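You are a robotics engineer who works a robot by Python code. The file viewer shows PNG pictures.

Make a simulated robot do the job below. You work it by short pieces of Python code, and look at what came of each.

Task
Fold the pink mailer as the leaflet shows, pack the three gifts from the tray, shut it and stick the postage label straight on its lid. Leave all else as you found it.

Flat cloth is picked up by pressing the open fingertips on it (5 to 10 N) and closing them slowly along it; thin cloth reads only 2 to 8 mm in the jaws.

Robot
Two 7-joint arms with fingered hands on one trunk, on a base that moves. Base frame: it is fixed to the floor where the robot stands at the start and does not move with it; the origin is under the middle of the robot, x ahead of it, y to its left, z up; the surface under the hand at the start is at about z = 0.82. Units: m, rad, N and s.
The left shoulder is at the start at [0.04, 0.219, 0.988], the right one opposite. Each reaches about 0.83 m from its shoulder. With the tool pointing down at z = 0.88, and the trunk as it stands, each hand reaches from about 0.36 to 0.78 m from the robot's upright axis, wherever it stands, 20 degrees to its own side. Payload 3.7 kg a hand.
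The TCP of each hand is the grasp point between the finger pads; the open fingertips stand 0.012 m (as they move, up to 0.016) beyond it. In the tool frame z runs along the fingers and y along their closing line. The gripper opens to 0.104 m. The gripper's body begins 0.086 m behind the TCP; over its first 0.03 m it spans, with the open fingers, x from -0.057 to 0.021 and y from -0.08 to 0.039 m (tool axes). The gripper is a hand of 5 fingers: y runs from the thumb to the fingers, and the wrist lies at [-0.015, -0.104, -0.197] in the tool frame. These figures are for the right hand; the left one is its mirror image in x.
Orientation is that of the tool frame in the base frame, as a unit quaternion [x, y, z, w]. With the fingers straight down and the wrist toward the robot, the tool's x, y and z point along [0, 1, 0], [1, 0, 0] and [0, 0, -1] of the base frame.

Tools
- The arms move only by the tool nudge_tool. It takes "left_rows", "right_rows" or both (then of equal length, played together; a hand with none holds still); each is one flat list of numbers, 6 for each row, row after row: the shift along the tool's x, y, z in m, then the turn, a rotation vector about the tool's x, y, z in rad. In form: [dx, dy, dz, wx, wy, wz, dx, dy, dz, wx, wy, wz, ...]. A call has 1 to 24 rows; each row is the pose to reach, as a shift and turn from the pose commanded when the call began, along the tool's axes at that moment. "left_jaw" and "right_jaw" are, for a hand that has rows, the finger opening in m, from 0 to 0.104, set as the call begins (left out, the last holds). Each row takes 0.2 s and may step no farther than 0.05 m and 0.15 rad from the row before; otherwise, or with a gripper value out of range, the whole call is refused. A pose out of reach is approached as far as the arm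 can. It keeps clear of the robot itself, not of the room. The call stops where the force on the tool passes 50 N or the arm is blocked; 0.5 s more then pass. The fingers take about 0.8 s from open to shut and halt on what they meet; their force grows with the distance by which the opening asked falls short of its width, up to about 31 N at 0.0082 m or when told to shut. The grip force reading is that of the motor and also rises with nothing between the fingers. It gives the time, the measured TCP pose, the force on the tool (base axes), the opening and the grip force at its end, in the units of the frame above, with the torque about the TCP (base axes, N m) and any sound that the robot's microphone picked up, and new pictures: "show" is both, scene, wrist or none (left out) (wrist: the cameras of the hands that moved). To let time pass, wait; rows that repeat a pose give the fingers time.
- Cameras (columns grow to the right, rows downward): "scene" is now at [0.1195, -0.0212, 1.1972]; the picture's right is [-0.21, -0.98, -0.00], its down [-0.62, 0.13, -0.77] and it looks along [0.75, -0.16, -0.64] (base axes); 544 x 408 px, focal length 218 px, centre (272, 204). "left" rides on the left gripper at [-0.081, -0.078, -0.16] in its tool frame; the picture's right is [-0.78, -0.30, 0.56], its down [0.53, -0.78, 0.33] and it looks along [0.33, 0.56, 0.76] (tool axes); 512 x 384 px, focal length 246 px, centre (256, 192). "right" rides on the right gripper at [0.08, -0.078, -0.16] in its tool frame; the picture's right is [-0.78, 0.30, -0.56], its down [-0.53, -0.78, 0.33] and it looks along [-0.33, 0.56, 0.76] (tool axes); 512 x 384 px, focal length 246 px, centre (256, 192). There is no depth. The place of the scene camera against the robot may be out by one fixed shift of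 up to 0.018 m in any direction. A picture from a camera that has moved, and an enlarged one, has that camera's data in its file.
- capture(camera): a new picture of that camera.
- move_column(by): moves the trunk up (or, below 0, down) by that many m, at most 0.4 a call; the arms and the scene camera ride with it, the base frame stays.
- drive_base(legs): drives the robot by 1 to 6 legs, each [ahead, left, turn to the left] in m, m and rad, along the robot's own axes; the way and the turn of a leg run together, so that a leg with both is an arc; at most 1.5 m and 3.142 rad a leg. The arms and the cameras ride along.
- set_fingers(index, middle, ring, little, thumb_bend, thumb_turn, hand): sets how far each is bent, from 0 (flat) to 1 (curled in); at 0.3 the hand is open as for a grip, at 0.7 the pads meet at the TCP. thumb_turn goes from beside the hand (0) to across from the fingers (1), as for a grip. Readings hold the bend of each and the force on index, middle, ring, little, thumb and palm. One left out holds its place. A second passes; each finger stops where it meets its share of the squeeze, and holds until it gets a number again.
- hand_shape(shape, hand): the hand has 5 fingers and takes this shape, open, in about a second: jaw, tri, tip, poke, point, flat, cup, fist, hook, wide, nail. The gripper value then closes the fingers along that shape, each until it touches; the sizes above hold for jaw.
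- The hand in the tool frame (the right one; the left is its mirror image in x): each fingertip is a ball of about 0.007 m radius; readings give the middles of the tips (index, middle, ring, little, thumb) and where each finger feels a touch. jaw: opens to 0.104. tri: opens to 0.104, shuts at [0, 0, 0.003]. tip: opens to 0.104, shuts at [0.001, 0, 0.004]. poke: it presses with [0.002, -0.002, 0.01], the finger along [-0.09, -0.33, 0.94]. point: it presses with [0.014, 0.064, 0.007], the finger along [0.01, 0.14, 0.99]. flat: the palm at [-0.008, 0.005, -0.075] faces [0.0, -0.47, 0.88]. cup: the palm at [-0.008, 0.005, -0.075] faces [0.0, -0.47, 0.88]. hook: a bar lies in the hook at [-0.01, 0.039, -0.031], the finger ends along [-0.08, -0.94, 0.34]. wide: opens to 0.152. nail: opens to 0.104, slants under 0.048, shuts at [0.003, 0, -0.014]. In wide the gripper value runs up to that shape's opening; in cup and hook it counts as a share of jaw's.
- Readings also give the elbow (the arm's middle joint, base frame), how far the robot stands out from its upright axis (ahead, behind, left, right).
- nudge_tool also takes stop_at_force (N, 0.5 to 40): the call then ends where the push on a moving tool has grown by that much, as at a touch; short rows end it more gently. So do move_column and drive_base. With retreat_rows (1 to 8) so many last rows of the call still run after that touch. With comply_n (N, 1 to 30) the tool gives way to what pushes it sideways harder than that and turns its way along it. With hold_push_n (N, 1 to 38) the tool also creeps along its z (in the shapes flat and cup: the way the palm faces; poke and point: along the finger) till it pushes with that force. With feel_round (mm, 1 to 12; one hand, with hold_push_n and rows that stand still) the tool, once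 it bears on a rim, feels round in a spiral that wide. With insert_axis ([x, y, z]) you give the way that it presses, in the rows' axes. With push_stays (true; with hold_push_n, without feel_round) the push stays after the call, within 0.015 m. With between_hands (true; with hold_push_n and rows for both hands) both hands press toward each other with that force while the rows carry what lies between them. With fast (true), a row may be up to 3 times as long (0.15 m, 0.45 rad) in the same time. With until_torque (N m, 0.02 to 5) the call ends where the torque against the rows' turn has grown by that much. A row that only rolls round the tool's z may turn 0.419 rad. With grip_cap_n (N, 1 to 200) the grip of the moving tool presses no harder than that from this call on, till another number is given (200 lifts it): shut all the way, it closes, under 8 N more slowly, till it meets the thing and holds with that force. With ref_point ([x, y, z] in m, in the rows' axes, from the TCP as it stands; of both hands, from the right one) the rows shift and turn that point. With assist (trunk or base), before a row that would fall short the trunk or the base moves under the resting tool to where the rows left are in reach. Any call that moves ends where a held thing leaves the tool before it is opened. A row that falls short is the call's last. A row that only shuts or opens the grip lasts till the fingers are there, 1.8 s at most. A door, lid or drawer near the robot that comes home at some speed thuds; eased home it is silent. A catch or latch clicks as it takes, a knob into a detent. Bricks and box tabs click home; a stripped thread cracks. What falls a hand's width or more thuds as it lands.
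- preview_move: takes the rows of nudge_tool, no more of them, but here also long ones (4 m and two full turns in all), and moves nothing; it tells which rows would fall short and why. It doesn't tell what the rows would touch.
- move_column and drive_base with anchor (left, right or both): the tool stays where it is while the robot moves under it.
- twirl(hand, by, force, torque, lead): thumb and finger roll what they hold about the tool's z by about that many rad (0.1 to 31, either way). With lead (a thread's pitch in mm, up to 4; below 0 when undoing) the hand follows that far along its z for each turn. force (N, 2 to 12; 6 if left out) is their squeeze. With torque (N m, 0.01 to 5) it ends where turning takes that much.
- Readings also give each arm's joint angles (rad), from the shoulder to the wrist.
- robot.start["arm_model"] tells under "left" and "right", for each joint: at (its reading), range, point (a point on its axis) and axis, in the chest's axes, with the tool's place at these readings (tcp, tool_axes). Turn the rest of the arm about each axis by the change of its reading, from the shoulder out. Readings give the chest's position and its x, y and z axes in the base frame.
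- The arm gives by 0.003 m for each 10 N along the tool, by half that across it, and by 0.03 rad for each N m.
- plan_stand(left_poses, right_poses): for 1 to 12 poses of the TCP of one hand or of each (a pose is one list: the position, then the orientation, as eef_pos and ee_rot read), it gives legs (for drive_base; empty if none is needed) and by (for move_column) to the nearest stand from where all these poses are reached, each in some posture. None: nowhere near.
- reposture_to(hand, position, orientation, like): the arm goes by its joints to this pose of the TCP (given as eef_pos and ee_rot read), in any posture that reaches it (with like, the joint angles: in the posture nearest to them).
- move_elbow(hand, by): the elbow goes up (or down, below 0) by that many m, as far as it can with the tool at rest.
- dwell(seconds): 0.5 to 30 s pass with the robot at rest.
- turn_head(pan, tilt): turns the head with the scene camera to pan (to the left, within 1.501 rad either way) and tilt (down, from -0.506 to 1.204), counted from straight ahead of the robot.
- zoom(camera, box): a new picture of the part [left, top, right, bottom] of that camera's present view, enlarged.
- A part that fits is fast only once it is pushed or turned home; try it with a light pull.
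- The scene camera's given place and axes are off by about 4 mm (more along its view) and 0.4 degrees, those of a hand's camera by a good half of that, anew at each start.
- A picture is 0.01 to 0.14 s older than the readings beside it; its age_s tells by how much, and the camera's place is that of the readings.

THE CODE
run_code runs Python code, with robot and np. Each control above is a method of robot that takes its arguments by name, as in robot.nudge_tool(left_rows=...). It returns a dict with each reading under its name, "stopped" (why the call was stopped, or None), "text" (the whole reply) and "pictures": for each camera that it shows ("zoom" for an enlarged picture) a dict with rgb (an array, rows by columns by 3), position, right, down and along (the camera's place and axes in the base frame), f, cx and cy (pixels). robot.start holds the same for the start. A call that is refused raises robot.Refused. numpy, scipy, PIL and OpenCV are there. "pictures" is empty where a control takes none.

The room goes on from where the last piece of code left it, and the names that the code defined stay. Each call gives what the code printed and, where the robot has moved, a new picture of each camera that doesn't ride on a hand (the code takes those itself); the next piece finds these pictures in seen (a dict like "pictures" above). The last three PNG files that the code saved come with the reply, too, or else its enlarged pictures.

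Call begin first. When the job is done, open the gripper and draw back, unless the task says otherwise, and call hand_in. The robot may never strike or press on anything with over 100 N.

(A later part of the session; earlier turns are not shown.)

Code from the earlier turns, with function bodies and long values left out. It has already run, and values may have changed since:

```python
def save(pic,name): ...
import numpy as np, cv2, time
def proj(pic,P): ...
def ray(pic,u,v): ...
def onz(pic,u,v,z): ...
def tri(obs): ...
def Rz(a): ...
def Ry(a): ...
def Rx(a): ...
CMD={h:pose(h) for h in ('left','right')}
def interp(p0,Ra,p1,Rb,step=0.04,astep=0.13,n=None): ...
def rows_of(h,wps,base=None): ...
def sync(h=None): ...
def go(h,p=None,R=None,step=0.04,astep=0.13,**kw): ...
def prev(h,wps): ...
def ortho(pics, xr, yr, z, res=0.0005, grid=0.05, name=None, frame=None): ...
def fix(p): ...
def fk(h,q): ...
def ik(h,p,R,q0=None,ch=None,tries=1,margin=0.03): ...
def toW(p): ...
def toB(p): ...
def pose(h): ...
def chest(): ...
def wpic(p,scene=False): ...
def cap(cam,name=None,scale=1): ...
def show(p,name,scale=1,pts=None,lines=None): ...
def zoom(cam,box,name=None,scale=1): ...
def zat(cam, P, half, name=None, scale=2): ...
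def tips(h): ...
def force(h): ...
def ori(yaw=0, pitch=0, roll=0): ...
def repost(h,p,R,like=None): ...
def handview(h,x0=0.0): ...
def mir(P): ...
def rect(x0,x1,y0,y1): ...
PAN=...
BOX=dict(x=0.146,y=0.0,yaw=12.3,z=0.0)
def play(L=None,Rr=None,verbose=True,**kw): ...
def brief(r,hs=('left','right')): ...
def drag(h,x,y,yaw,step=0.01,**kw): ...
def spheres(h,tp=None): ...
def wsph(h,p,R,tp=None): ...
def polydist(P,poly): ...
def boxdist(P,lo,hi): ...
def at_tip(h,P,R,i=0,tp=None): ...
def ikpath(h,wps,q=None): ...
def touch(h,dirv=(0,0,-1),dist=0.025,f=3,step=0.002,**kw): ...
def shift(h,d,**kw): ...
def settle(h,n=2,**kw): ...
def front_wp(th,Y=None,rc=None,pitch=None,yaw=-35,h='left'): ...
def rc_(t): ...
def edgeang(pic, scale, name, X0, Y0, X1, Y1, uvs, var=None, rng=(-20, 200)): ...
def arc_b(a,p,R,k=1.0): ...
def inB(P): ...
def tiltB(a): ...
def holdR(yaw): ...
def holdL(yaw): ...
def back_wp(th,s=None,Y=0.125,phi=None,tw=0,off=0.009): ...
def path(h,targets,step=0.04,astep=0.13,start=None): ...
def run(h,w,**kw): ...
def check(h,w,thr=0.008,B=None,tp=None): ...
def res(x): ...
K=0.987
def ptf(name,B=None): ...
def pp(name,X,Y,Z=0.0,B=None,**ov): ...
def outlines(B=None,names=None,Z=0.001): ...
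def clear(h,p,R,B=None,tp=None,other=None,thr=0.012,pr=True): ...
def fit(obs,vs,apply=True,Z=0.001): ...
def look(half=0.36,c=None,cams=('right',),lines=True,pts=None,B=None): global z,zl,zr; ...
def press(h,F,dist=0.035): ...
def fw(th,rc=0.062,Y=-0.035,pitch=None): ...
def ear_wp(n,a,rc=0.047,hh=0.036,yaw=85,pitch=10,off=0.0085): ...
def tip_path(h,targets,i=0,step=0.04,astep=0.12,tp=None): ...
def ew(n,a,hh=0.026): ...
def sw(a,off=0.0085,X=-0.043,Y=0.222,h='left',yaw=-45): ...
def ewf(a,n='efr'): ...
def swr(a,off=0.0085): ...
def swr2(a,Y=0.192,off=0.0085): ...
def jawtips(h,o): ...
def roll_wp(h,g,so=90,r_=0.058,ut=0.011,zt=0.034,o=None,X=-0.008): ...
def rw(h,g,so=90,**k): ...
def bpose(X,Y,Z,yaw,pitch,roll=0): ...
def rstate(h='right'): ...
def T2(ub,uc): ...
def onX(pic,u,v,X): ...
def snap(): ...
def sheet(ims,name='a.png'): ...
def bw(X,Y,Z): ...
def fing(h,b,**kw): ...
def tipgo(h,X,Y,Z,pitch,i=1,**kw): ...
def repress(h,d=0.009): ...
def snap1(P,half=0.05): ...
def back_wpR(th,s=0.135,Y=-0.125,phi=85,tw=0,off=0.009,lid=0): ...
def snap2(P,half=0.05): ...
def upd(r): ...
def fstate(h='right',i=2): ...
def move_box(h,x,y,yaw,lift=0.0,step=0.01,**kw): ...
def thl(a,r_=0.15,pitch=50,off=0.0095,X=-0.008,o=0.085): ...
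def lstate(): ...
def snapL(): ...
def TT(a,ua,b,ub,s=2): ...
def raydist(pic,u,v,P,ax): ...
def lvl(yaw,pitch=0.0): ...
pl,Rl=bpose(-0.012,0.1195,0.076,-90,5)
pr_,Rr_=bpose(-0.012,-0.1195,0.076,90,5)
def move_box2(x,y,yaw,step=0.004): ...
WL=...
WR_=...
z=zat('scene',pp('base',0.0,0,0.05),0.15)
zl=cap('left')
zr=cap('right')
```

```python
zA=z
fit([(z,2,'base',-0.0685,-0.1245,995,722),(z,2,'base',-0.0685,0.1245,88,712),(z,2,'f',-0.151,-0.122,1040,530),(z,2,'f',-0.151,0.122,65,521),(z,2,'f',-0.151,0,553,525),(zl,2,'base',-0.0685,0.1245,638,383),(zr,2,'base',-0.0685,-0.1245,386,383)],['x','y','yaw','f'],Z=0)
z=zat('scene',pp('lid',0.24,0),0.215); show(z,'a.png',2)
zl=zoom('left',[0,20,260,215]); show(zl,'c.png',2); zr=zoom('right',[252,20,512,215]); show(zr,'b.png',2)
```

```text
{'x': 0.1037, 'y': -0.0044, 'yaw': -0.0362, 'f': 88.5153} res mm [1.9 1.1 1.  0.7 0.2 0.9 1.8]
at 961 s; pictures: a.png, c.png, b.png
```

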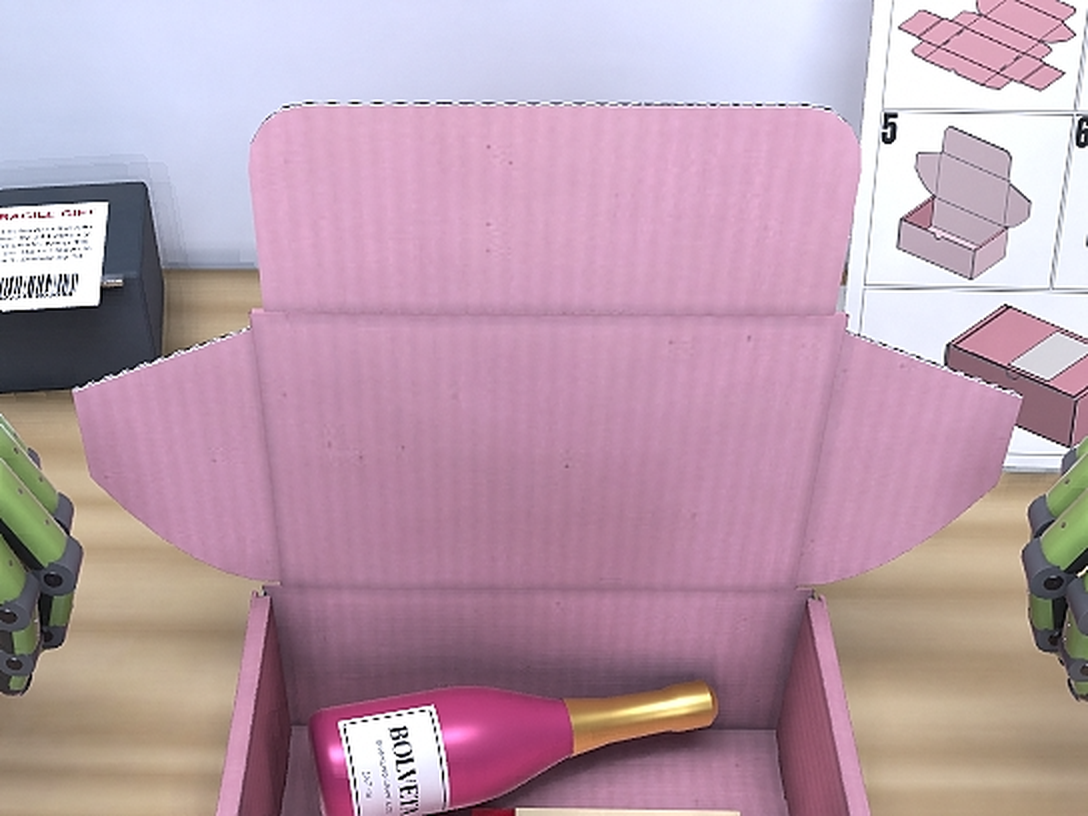

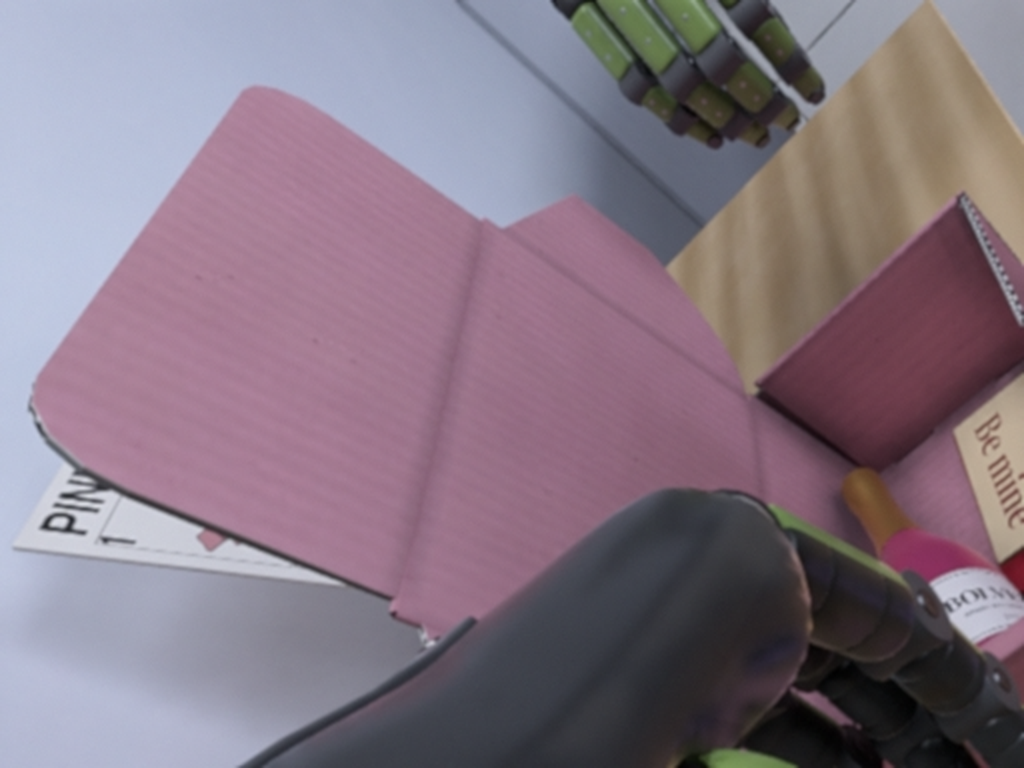

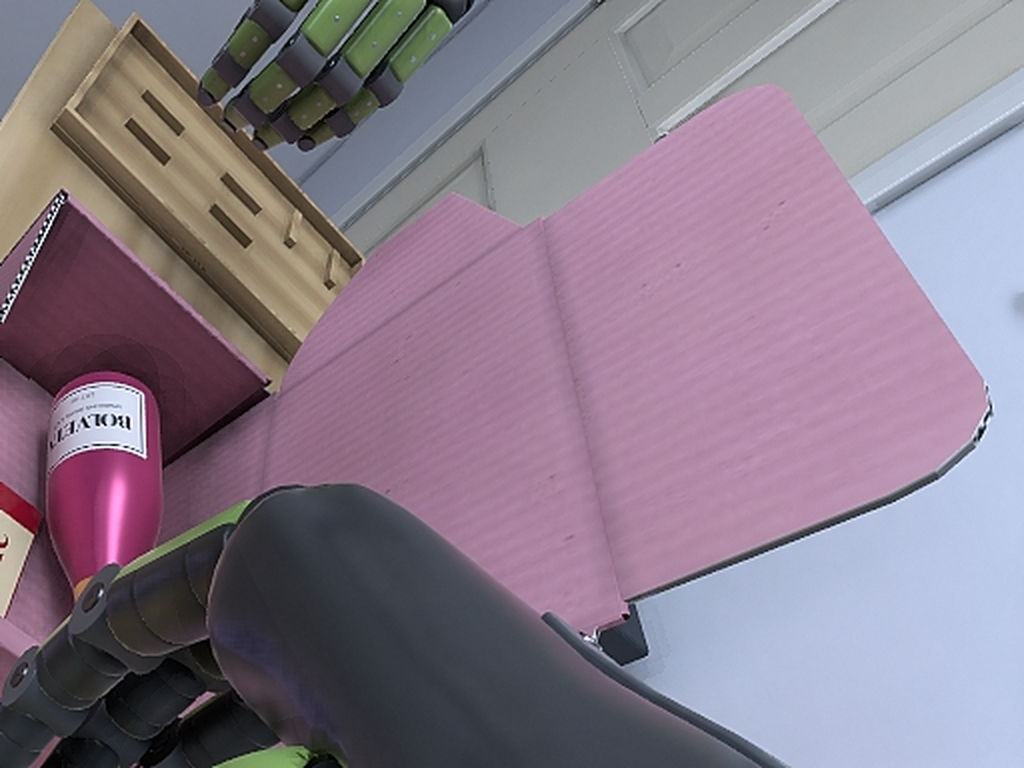

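```python
def T3(*obs):
    P,e=tri([(p,u/2,v/2) for p,u,v in obs]); return inB(P)[0].round(4),np.round(max(e),4)
print('lid corner R',T3((z,848,314),(zl,485,219),(zr,626,612)))
print('lid corner L',T3((z,251,311),(zl,392,610),(zr,542,219)))
print('dust tip R top',T3((z,1022,397),(zl,577,196)))
print('dust tip L top',T3((z,73,392),(zr,454,192)))
print('dust root R',T3((z,847,331),(zl,503,230)))
print('dust root L',T3((z,251,328),(zr,524,226)))
print('hinge R',T3((z,800,588),(zl,750,395)))
print('hinge L',T3((z,280,584),(zr,277,393)))
print('speck tuck',T3((z,489,147),(zl,198,277),(zr,782,203)))
print('tuck top L',T3((z,293,104),(zl,36,384),(zr,790,96)))
print('tuck top R',T3((z,820,107),(zl,240,95),(zr,987,386)))
print('front top R',T3((zA,1040,530),(zl,962,197)),'front top L',T3((zA,65,521),(zr,63,192)))
print(inB(pp('lid',0.281,0.113)),inB(pp('tuck',0.36,0.09)),inB(pp('dl',0.248,0.188)),BOX)
```

```text
lid corner R (array([ 0.0787, -0.1114,  0.2115]), np.float64(0.0025))
lid corner L (array([0.0789, 0.1112, 0.212 ]), np.float64(0.0014))
dust tip R top (array([ 0.0755, -0.1866,  0.1756]), np.float64(0.0011))
dust tip L top (array([0.0742, 0.1841, 0.1797]), np.float64(0.0015))
dust root R (array([ 0.0794, -0.1138,  0.2025]), np.float64(0.0006))
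dust root L (array([0.0772, 0.112 , 0.206 ]), np.float64(0.0012))
hinge R (array([ 0.069 , -0.1144,  0.0829]), np.float64(0.0005))
hinge L (array([0.0679, 0.1116, 0.0868]), np.float64(0.0014))
speck tuck (array([0.0818, 0.0229, 0.2738]), np.float64(0.002))
tuck top L (array([0.0851, 0.0876, 0.2873]), np.float64(0.0032))
tuck top R (array([ 0.0844, -0.0877,  0.2871]), np.float64(0.0028))
front top R (array([-0.0671, -0.1203,  0.0805]), np.float64(0.0005)) front top L (array([-0.068 ,  0.12  ,  0.0836]), np.float64(0.0012))
[[0.081  0.1115 0.21  ]] [[0.089  0.0888 0.2876]] [[0.0777 0.1856 0.1776]] {'x': 0.10370312244459017, 'y': -0.00439388147070035, 'yaw': -0.03618092020937688, 'z': 0.0015, 'f': 88.51529897066008, 'b': 89.1277409693819, 'lid': -5, 'ebl': 89, 'efl': 87, 'sol': 90, 'ebr': 85, 'efr': 87, 'sor': 90, 'spr': 90, 'sir': 90, 'dr': -3.6300110944997823, 'sil': 90, 'spl': 90}
at 961 s; pictures: none, as the robot has not moved
```

```python
BOX.update(lid=-3.8,dr=0,dl=0,tuck=0,f=89.5)
Yb=Rz(BOX['yaw'])@np.array([0,1,0.]); Xb=Rz(BOX['yaw'])@np.array([1,0,0.])
def tk(phi,r_=0.066,Y=-0.005,lid=None,psi=None):
    lid=-3.8+8*min(1,max(phi,0)/25) if lid is None else lid
    psi=np.interp(phi,[0,40,97],[10,45,78]) if psi is None else psi
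    R=ori(BOX['yaw'],psi); return pp('tuck',0.281+(r_+0.0015)/K,Y,0,tuck=phi,lid=lid)-R@np.array([0,0,0.004]),R
p0,R0t=tk(0)
W=path('left',[(bw(-0.02,0.17,0.26),ori(-40,15)),(bw(0.0,0.03,0.34),ori(0,15)),(p0+[0,0,0.04],R0t),(p0,R0t)],step=0.04); print(len(W)); check('left',W,tp=jawtips('left',0.04))
W2=[tk(a) for a in np.linspace(0,97,21)]
r=robot.preview_move(left_rows=rows_of('left',[W[4],W[9],W[-1]]+W2)); print(r['text'].split('\n')[0][:400])
for a in (0,20,40,60,80,97):
    p,R=tk(a); e,q,el=ik('left',p,R); print(a,p,'%.4f'%e,np.round(q,2),clear('left',p,R,B=dict(BOX,tuck=a,lid=4),tp=jawtips('left',0.003),pr=False))
print(robot.start['arm_model']['left'].keys() if isinstance(robot.start['arm_model']['left'],dict) else '')
```

```text
17
every row is in reach
every row is in reach
0 [ 0.1868 -0.0094  0.283 ] 0.0001 [ 1.66  0.13 -1.26  1.26  0.83 -1.5   1.03] tuck:thumb2 -2
20 [ 0.1409 -0.0094  0.2784] 0.0000 [ 1.44  0.21 -1.17  1.73  0.37 -1.66  1.18] tuck:thumbtip -5
40 [ 0.115  -0.0093  0.2639] 0.0000 [ 1.07  0.16 -1.06  1.96 -0.24 -1.64  1.04] tuck:indextip -1
60 [ 0.1005 -0.0093  0.2445] 0.0000 [ 0.69  0.07 -0.93  2.02 -0.69 -1.35  0.88] tuck:indextip -1
80 [ 0.0934 -0.0093  0.2213] 0.0000 [ 0.19 -0.22 -0.64  1.96 -1.16 -0.67  0.8 ] tuck:indextip -1
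97 [ 0.0938 -0.0093  0.2007] 0.0000 [ 0.05 -0.3  -0.52  1.84 -1.89 -0.38  1.45] tuck:thumbtip -1
dict_keys(['at', 'range', 'point', 'axis', 'slides', 'tcp', 'tool_axes'])
at 961 s; pictures: scene
```

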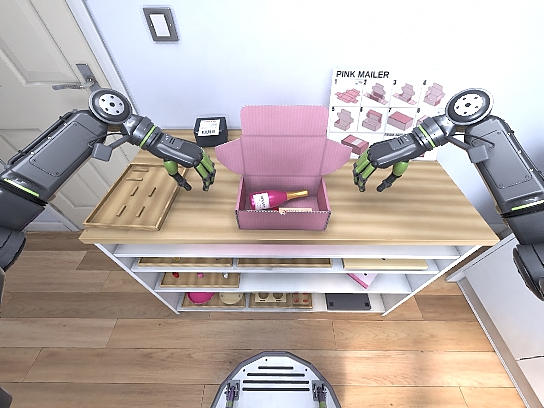

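```python
r=run('left',W,left_jaw=0.04); r=settle('left',2); print(inB(tips('left')),r['left_joint angles'])
zl=cap('left'); show(zl,'b.png',2,lines=outlines())
zr=cap('right'); show(zr,'c.png',2,lines=outlines())
```

```text
t=964.5 stop=
 left p=[ 0.1852 -0.0116  0.2805] F=[-0.1  0.  -0.1] open=0.0384 ff=[0.0, 0.0, 0.0, 0.0, 0.0, 0.0] idx=[ 0.2129 -0.0174  0.2808]
t=965.7 stop=
 left p=[ 0.185  -0.0116  0.2805] F=[-0.5  0.3 -0.8] open=0.0384 ff=[0.0, 0.1, 0.0, 0.1, 0.0, 0.1] idx=[ 0.2127 -0.0175  0.2808]
[[ 0.109  -0.013   0.2793]
 [ 0.1086  0.0037  0.2805]
 [ 0.1089  0.0205  0.2832]
 [ 0.1085  0.0347  0.296 ]
 [ 0.0544 -0.0075  0.2703]] [1.648, 0.134, -1.257, 1.292, 0.817, -1.515, 1.049]
at 966 s; pictures: scene, b.png, c.png
```

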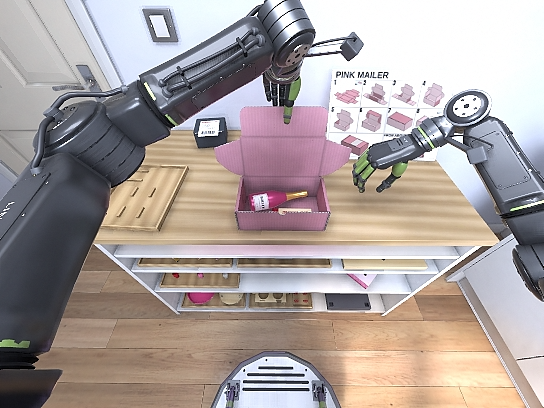

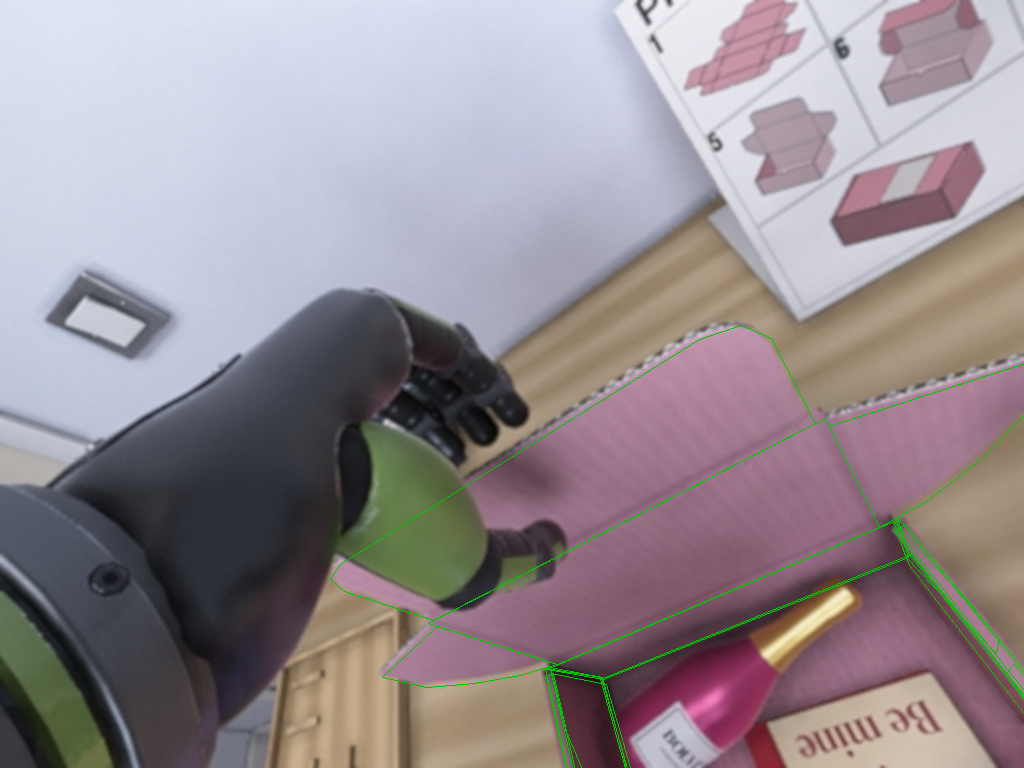

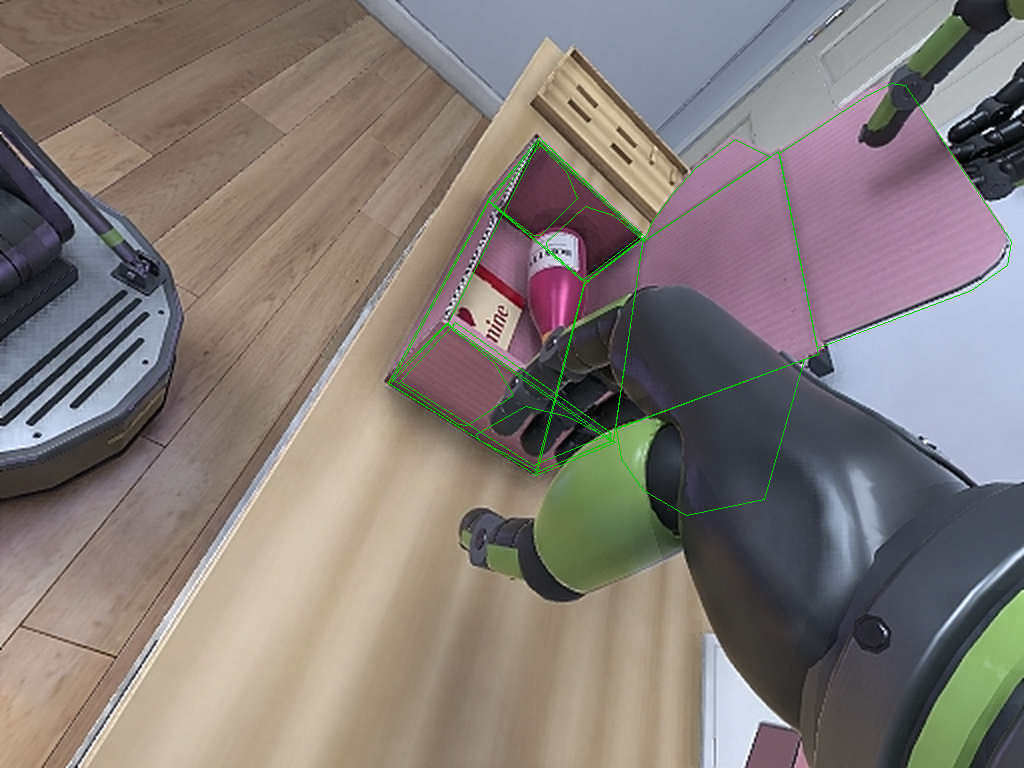

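```python
r=go('left',*tk(0,r_=0.062),verbose=False)
r=settle('left',6,left_jaw=0.0,grip_cap_n=12); print(r.get('left_touch'))
r=run('left',[tk(a,r_=0.062) for a in np.linspace(0,40,17)[1:]]+[tk(40,r_=0.062)]); print(r.get('left_touch'),r['left_torque'])
B=dict(BOX,tuck=40,lid=4.2)
zr=cap('right'); show(zr,'b.png',2,lines=outlines(B))
z=zat('scene',pp('base',0.0,0,0.12),0.25); show(z,'a.png',2,lines=outlines(B))
```

```text
t=969.1 stop=
 left p=[ 0.1829 -0.0114  0.2781] F=[ 0.1  1.2 -0.2] open=0.0000 ff=[4.3, 1.9, 2.3, 2.5, 11.2, 0.1] idx=[ 0.1865 -0.018   0.276 ]
[[-0.0056, -0.0013, 0.0017], [0.0099, -0.0013, 0.002], [0.0284, -0.0009, 0.0005], [0.0423, 0.0017, -0.0131], [0.0004, -0.0047, 0.0043]]
t=972.7 stop=
 left p=[ 0.1129 -0.0109  0.2668] F=[-3.6 -0.6 11.2] open=0.0000 ff=[6.0, 3.4, 3.7, 2.5, 13.0, 0.1] idx=[ 0.1189 -0.0183  0.267 ]
[[-0.0062, 0.0009, 0.0035], [0.0103, 0.0003, 0.0025], [0.0271, -0.0002, -0.0005], [0.0406, 0.0032, -0.0134], [-0.0009, -0.0037, 0.0038]] [0.16, 0.15, -0.16]
at 973 s; pictures: scene, b.png, a.png
```

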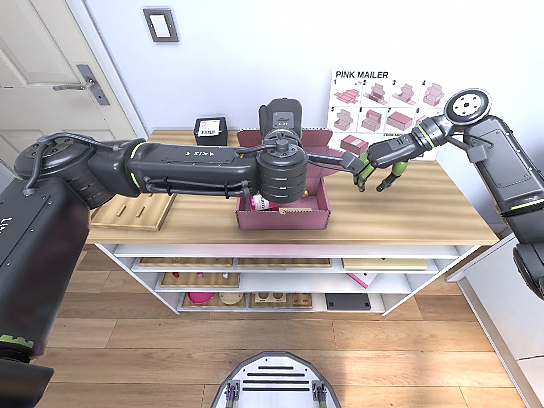

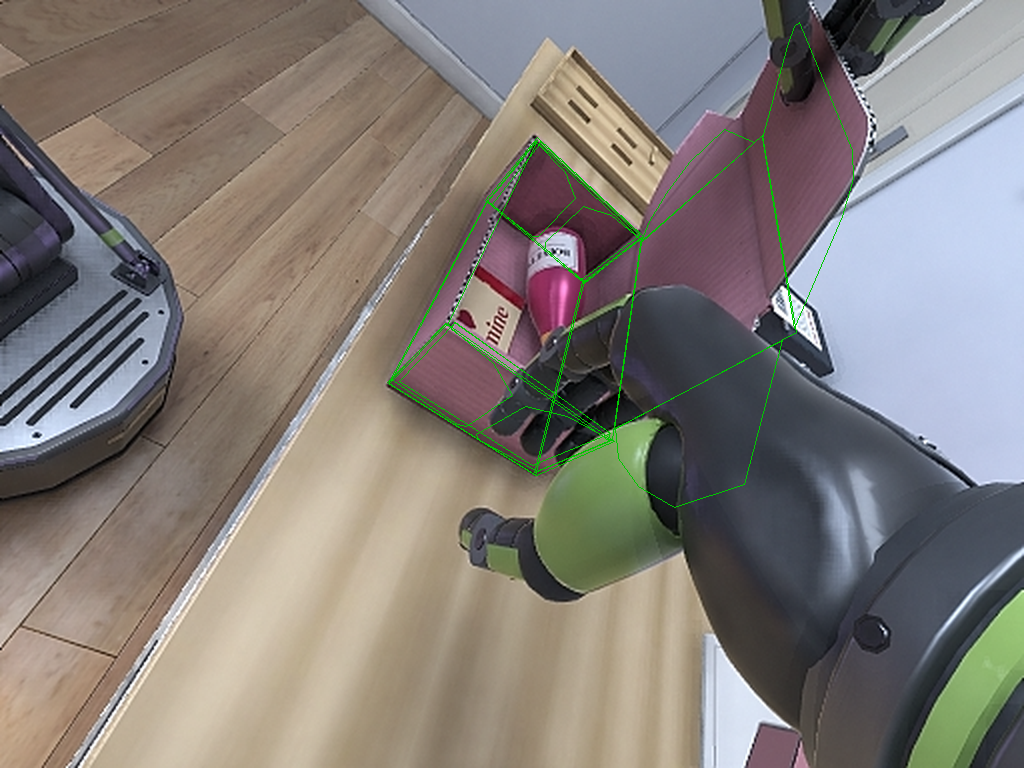

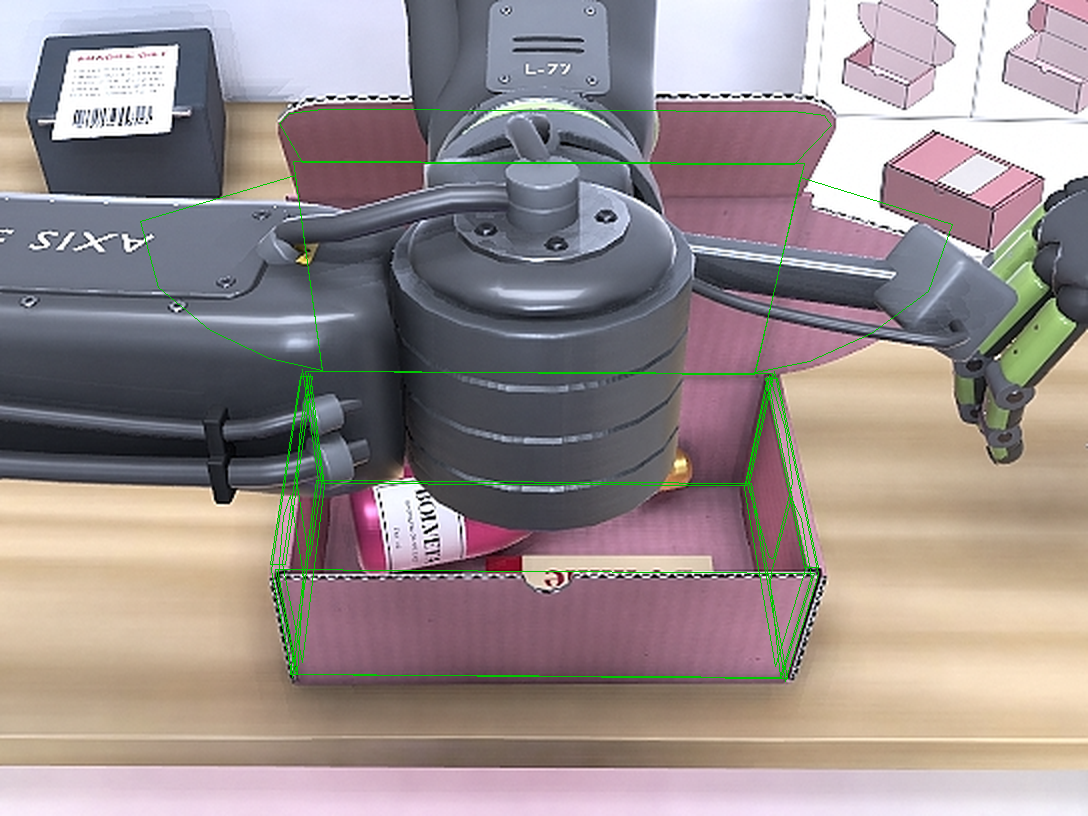

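```python
fit([(z,2,'lid',0.282,-0.113,810,195),(z,2,'tuck',0.36,-0.09,815,98),(z,2,'tuck',0.36,0.09,300,98),(zr,2,'lid',0.282,0.113,738,118),(zr,2,'dl',0.248,0.188,708,110),(zr,2,'tuck',0.36,-0.09,875,125)],['lid','tuck'],Z=0)
print(inB(pose('left')[0]),inB(CMD['left'][0]))
```

```text
{'lid': 15.887, 'tuck': 11.0824} res mm [3.9 5.5 7.  2.6 8.  2.8]
[[ 0.0092 -0.0065  0.2653]] [[ 0.014  -0.0049  0.2595]]
at 973 s; pictures: none, as the robot has not moved
```

```python
for a0_,a1_ in [(40,55),(55,75)]:
    r=run('left',[tk(a,r_=0.061) for a in np.linspace(a0_,a1_,8)[1:]]+[tk(a1_,r_=0.061)]); print(r['left_torque'],inB(pose('left')[0]))
    if r['bad'] or np.linalg.norm(force('left'))>20: break
B=dict(BOX,tuck=a1_,lid=4.2)
zr=cap('right'); show(zr,'b.png',2,lines=outlines(B))
z=zat('scene',pp('base',0.0,0,0.12),0.25); show(z,'a.png',2,lines=outlines(B))
```

```text
t=974.5 stop=
 left p=[ 0.1032 -0.01    0.2516] F=[-1.7 -0.7  8.2] open=0.0000 ff=[7.1, 4.6, 3.7, 0.2, 10.3, 0.0] idx=[ 0.1092 -0.0164  0.2535]
[0.14, 0.04, -0.04] [[-0.0005 -0.0057  0.2501]]
t=976.3 stop=
 left p=[ 0.0968 -0.0107  0.2272] F=[-1.  -2.5  5.1] open=0.0000 ff=[7.6, 4.5, 3.4, 0.0, 10.9, 0.0] idx=[ 0.1015 -0.017   0.23  ]
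[0.14, -0.05, 0.01] [[-0.0069 -0.0063  0.2257]]
at 976 s; pictures: scene, b.png, a.png
```

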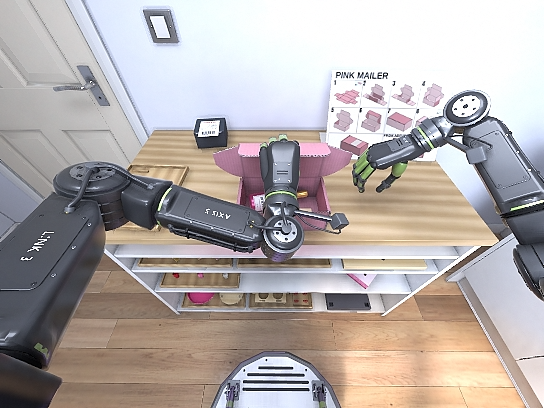

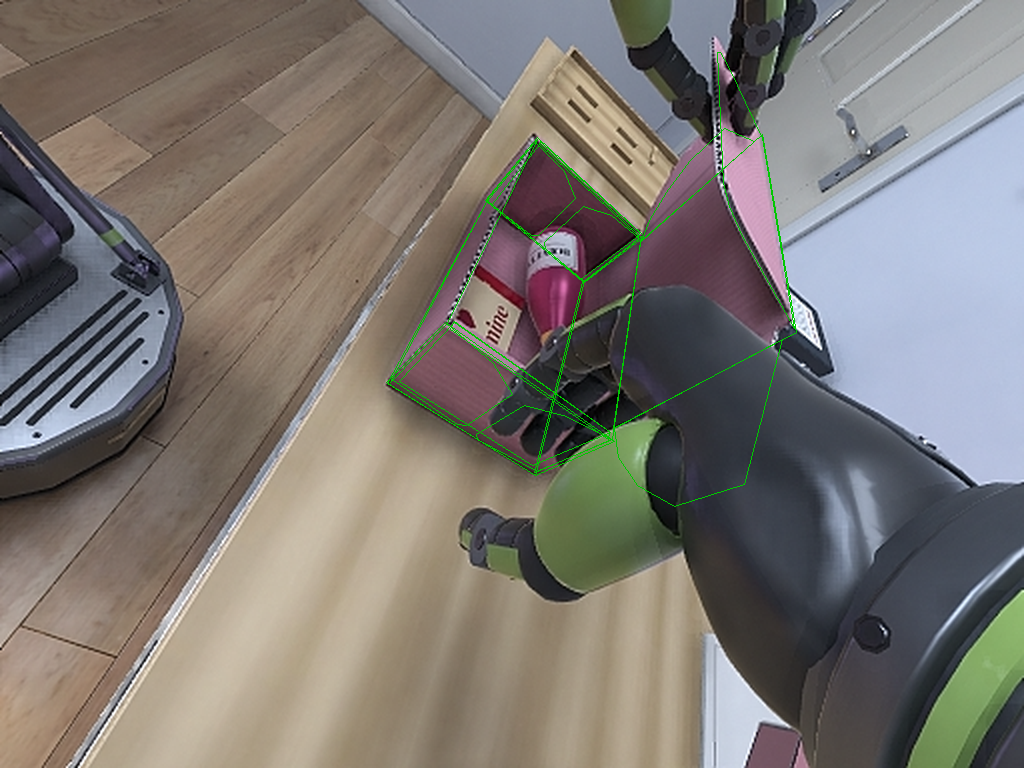

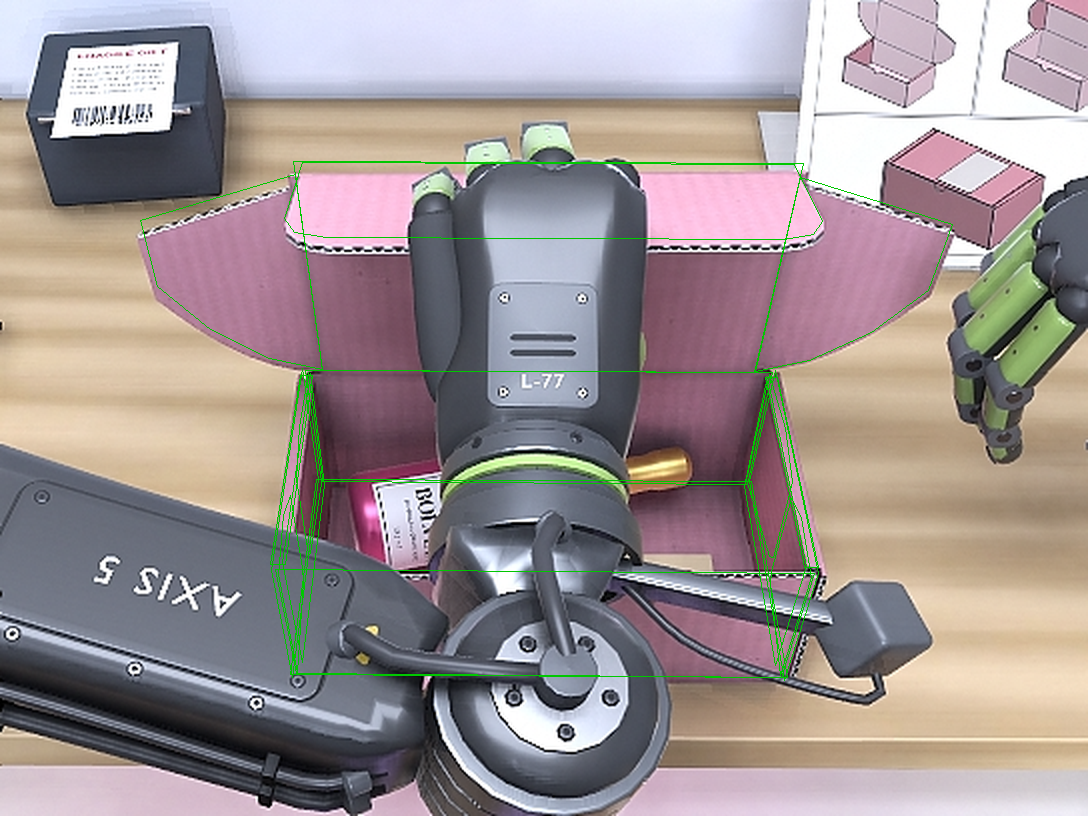

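```python
import inspect
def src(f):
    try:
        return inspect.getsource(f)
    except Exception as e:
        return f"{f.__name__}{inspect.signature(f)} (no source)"
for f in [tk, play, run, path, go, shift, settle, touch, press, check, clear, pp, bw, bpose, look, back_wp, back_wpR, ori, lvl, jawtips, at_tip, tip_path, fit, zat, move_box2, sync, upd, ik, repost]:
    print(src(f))
print(BOX)
print(pose('left'), force('left'))
print(pose('right'))
```

```text
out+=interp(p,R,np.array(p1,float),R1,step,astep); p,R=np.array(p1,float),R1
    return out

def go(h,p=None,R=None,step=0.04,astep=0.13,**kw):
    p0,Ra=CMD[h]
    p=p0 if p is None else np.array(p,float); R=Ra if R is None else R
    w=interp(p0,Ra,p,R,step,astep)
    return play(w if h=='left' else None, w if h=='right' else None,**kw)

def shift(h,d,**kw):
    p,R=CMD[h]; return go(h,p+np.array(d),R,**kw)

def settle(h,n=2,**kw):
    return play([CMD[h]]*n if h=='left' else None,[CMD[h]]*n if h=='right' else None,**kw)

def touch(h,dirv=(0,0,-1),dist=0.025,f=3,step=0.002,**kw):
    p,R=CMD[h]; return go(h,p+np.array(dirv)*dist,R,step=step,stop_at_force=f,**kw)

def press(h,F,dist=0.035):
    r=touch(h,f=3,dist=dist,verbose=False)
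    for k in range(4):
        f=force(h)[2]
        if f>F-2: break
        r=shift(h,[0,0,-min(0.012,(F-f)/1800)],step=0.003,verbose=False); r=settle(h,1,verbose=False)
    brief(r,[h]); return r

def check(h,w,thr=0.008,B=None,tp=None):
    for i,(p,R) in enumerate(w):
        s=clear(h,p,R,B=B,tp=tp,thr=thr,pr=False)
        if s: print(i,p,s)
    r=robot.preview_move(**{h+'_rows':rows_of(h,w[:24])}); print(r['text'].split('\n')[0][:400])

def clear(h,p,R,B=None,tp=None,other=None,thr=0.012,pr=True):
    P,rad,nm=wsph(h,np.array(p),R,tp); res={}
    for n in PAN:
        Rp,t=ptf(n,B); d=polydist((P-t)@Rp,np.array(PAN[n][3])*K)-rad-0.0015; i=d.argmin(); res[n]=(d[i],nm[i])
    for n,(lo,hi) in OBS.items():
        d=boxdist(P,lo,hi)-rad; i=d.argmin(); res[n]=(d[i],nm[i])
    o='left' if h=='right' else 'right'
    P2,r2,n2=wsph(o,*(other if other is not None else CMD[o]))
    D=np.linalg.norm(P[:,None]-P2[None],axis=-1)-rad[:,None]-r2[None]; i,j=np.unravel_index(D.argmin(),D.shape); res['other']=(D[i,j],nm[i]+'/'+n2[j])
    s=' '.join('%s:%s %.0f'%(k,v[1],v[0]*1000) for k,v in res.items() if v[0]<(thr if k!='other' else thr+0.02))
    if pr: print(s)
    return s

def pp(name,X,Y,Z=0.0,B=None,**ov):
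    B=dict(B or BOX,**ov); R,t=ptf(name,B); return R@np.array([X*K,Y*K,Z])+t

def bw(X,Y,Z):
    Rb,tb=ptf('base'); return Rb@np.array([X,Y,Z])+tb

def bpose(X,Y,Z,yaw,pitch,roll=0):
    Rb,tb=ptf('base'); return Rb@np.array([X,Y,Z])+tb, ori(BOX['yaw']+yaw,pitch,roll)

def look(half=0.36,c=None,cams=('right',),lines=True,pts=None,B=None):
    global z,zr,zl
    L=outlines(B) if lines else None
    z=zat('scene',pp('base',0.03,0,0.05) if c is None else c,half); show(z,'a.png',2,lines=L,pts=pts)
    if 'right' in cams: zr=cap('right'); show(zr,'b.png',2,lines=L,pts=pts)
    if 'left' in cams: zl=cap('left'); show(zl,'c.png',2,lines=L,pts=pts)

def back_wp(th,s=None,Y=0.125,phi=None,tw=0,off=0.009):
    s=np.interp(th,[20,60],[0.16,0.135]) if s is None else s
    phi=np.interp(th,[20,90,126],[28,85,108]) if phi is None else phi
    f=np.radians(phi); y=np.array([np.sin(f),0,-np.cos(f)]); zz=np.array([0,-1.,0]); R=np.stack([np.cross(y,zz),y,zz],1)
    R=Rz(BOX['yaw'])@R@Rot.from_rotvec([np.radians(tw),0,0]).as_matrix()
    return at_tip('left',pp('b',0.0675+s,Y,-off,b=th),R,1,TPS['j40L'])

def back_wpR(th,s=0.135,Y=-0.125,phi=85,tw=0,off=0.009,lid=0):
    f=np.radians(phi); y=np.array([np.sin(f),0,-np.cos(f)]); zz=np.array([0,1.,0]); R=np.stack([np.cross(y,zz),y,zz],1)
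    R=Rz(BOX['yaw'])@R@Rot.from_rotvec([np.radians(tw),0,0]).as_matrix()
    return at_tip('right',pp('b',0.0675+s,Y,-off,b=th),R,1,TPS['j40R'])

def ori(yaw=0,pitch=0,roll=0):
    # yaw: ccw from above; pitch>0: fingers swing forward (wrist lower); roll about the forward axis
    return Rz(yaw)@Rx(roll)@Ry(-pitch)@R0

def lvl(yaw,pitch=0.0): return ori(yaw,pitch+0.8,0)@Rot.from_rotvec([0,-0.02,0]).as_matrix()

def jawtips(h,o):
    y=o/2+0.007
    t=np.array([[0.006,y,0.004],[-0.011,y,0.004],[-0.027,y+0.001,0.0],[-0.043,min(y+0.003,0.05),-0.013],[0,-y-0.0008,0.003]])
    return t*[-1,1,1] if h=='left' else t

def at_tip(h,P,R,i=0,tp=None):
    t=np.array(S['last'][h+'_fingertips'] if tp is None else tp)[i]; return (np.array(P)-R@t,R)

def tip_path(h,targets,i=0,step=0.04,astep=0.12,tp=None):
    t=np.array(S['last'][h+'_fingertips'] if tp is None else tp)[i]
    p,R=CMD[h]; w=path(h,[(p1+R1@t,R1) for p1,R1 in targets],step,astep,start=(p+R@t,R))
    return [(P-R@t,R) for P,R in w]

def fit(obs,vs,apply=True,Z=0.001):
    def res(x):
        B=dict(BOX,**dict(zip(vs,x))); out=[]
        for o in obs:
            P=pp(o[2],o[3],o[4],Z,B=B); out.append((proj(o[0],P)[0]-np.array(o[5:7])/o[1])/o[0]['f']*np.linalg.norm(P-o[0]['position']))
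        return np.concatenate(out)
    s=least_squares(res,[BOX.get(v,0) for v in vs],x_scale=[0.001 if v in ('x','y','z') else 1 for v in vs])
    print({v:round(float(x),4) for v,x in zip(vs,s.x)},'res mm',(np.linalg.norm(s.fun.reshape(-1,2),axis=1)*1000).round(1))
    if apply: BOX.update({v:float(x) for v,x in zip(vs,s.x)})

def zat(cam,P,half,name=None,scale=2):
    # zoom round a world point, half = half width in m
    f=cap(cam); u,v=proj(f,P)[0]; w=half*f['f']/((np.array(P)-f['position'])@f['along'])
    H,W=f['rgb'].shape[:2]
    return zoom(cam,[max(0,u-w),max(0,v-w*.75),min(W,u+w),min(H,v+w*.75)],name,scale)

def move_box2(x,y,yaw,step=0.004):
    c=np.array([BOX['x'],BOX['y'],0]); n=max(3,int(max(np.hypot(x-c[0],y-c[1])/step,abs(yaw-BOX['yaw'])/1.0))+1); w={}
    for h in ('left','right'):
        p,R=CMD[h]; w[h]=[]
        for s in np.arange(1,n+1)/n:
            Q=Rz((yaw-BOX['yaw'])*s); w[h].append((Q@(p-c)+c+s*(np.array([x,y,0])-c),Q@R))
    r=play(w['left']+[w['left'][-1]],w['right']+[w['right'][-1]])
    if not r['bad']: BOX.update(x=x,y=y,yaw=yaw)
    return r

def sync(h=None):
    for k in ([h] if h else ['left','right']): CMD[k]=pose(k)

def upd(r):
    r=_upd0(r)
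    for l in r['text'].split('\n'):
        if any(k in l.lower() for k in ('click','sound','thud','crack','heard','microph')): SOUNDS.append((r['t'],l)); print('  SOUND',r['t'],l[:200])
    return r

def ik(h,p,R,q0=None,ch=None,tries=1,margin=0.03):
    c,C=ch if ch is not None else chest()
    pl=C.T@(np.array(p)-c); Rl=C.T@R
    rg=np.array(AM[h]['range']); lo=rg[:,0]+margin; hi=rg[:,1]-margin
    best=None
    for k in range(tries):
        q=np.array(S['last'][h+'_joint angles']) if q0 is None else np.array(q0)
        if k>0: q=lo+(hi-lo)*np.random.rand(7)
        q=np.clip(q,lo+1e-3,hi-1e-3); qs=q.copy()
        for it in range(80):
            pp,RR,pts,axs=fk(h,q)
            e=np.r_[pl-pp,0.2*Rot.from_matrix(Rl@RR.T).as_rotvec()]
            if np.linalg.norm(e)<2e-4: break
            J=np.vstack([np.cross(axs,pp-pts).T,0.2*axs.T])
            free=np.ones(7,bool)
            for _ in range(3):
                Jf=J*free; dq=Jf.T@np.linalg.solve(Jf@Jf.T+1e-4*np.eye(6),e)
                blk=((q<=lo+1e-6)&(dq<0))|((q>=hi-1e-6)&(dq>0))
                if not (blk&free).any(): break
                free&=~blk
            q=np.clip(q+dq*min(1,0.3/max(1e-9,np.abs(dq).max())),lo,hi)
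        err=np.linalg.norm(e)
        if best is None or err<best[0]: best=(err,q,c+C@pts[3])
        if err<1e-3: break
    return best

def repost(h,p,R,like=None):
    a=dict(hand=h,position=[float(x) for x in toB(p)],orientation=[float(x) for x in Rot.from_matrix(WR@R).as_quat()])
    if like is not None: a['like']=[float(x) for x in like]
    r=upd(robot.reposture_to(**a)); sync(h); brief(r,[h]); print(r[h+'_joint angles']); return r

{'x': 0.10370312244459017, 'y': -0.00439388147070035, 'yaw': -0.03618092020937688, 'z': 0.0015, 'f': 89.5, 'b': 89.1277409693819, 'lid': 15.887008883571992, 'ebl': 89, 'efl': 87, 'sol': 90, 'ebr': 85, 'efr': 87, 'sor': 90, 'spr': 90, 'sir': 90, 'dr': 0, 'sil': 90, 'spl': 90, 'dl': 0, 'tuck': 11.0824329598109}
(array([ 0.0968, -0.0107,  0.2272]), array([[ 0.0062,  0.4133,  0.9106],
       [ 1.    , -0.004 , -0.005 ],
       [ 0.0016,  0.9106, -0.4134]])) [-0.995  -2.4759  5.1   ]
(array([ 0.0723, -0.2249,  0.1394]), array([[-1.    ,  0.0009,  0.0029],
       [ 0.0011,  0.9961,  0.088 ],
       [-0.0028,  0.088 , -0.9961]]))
at 976 s; pictures: none, as the robot has not moved
```

```python
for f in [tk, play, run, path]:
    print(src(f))
print(PAN)
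look(0.3,cams=('left',),B=dict(BOX,lid=6,tuck=73))
```

```text
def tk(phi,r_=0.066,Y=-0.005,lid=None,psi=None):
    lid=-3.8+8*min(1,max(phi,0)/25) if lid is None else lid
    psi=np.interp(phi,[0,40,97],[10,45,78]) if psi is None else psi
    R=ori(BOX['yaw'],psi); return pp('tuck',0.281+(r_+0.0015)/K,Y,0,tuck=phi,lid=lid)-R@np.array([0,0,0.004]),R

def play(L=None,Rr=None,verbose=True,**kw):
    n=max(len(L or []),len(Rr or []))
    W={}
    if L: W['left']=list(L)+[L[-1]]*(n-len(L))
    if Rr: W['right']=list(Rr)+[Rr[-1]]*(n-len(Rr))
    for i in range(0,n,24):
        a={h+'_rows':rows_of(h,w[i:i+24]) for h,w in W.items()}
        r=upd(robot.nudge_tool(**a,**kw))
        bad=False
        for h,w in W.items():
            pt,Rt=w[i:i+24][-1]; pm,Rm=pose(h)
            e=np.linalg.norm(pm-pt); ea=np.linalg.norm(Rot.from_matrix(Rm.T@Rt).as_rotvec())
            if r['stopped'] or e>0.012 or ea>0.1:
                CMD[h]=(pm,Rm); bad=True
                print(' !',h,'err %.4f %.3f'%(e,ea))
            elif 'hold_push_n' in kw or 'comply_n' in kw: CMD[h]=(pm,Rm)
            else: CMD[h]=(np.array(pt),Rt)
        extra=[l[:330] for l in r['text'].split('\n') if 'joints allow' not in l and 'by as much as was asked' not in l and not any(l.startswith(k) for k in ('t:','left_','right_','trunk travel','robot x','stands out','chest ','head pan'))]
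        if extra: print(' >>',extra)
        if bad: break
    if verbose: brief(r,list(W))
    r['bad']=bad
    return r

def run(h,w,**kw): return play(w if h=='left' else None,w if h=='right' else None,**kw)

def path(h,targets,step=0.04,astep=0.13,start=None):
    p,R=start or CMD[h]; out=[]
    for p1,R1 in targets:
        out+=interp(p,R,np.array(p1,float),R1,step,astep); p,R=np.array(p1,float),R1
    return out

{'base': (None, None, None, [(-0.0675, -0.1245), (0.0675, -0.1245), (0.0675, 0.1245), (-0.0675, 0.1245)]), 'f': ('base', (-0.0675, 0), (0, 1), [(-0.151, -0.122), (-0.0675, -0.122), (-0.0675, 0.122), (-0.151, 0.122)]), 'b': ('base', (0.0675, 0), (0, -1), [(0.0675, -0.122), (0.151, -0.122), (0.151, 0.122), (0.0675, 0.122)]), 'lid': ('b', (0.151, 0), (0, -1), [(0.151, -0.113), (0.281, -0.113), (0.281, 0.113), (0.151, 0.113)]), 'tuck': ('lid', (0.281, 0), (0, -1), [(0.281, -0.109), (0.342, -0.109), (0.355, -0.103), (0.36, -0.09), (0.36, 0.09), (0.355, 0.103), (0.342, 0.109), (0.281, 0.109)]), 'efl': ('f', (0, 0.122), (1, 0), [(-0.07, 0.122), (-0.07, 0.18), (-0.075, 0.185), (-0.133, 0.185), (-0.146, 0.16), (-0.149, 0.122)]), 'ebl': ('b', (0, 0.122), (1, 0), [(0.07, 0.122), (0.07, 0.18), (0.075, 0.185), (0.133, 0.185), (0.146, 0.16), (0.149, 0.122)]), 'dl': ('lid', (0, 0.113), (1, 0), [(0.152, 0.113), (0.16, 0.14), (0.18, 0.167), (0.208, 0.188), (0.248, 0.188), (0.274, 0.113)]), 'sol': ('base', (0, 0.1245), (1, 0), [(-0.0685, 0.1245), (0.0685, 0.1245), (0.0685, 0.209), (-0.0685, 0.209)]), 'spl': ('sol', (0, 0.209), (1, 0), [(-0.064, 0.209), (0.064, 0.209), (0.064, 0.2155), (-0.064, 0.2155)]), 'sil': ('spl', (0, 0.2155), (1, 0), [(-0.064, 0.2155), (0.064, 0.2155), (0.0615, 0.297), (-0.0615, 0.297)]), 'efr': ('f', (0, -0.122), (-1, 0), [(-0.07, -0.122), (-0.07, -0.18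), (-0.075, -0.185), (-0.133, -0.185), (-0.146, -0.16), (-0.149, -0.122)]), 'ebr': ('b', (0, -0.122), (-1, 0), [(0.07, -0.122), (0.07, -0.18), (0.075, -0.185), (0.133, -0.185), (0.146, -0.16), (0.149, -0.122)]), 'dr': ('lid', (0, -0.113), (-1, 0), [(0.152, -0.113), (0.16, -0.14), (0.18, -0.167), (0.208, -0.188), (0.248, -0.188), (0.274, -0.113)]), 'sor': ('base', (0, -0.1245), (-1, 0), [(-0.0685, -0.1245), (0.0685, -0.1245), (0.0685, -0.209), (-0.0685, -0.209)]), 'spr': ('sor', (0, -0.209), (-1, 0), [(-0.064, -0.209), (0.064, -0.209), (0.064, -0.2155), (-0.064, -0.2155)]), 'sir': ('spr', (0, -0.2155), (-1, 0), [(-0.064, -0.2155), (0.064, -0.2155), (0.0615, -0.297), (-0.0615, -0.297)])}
at 976 s; pictures: a.png, c.png
```

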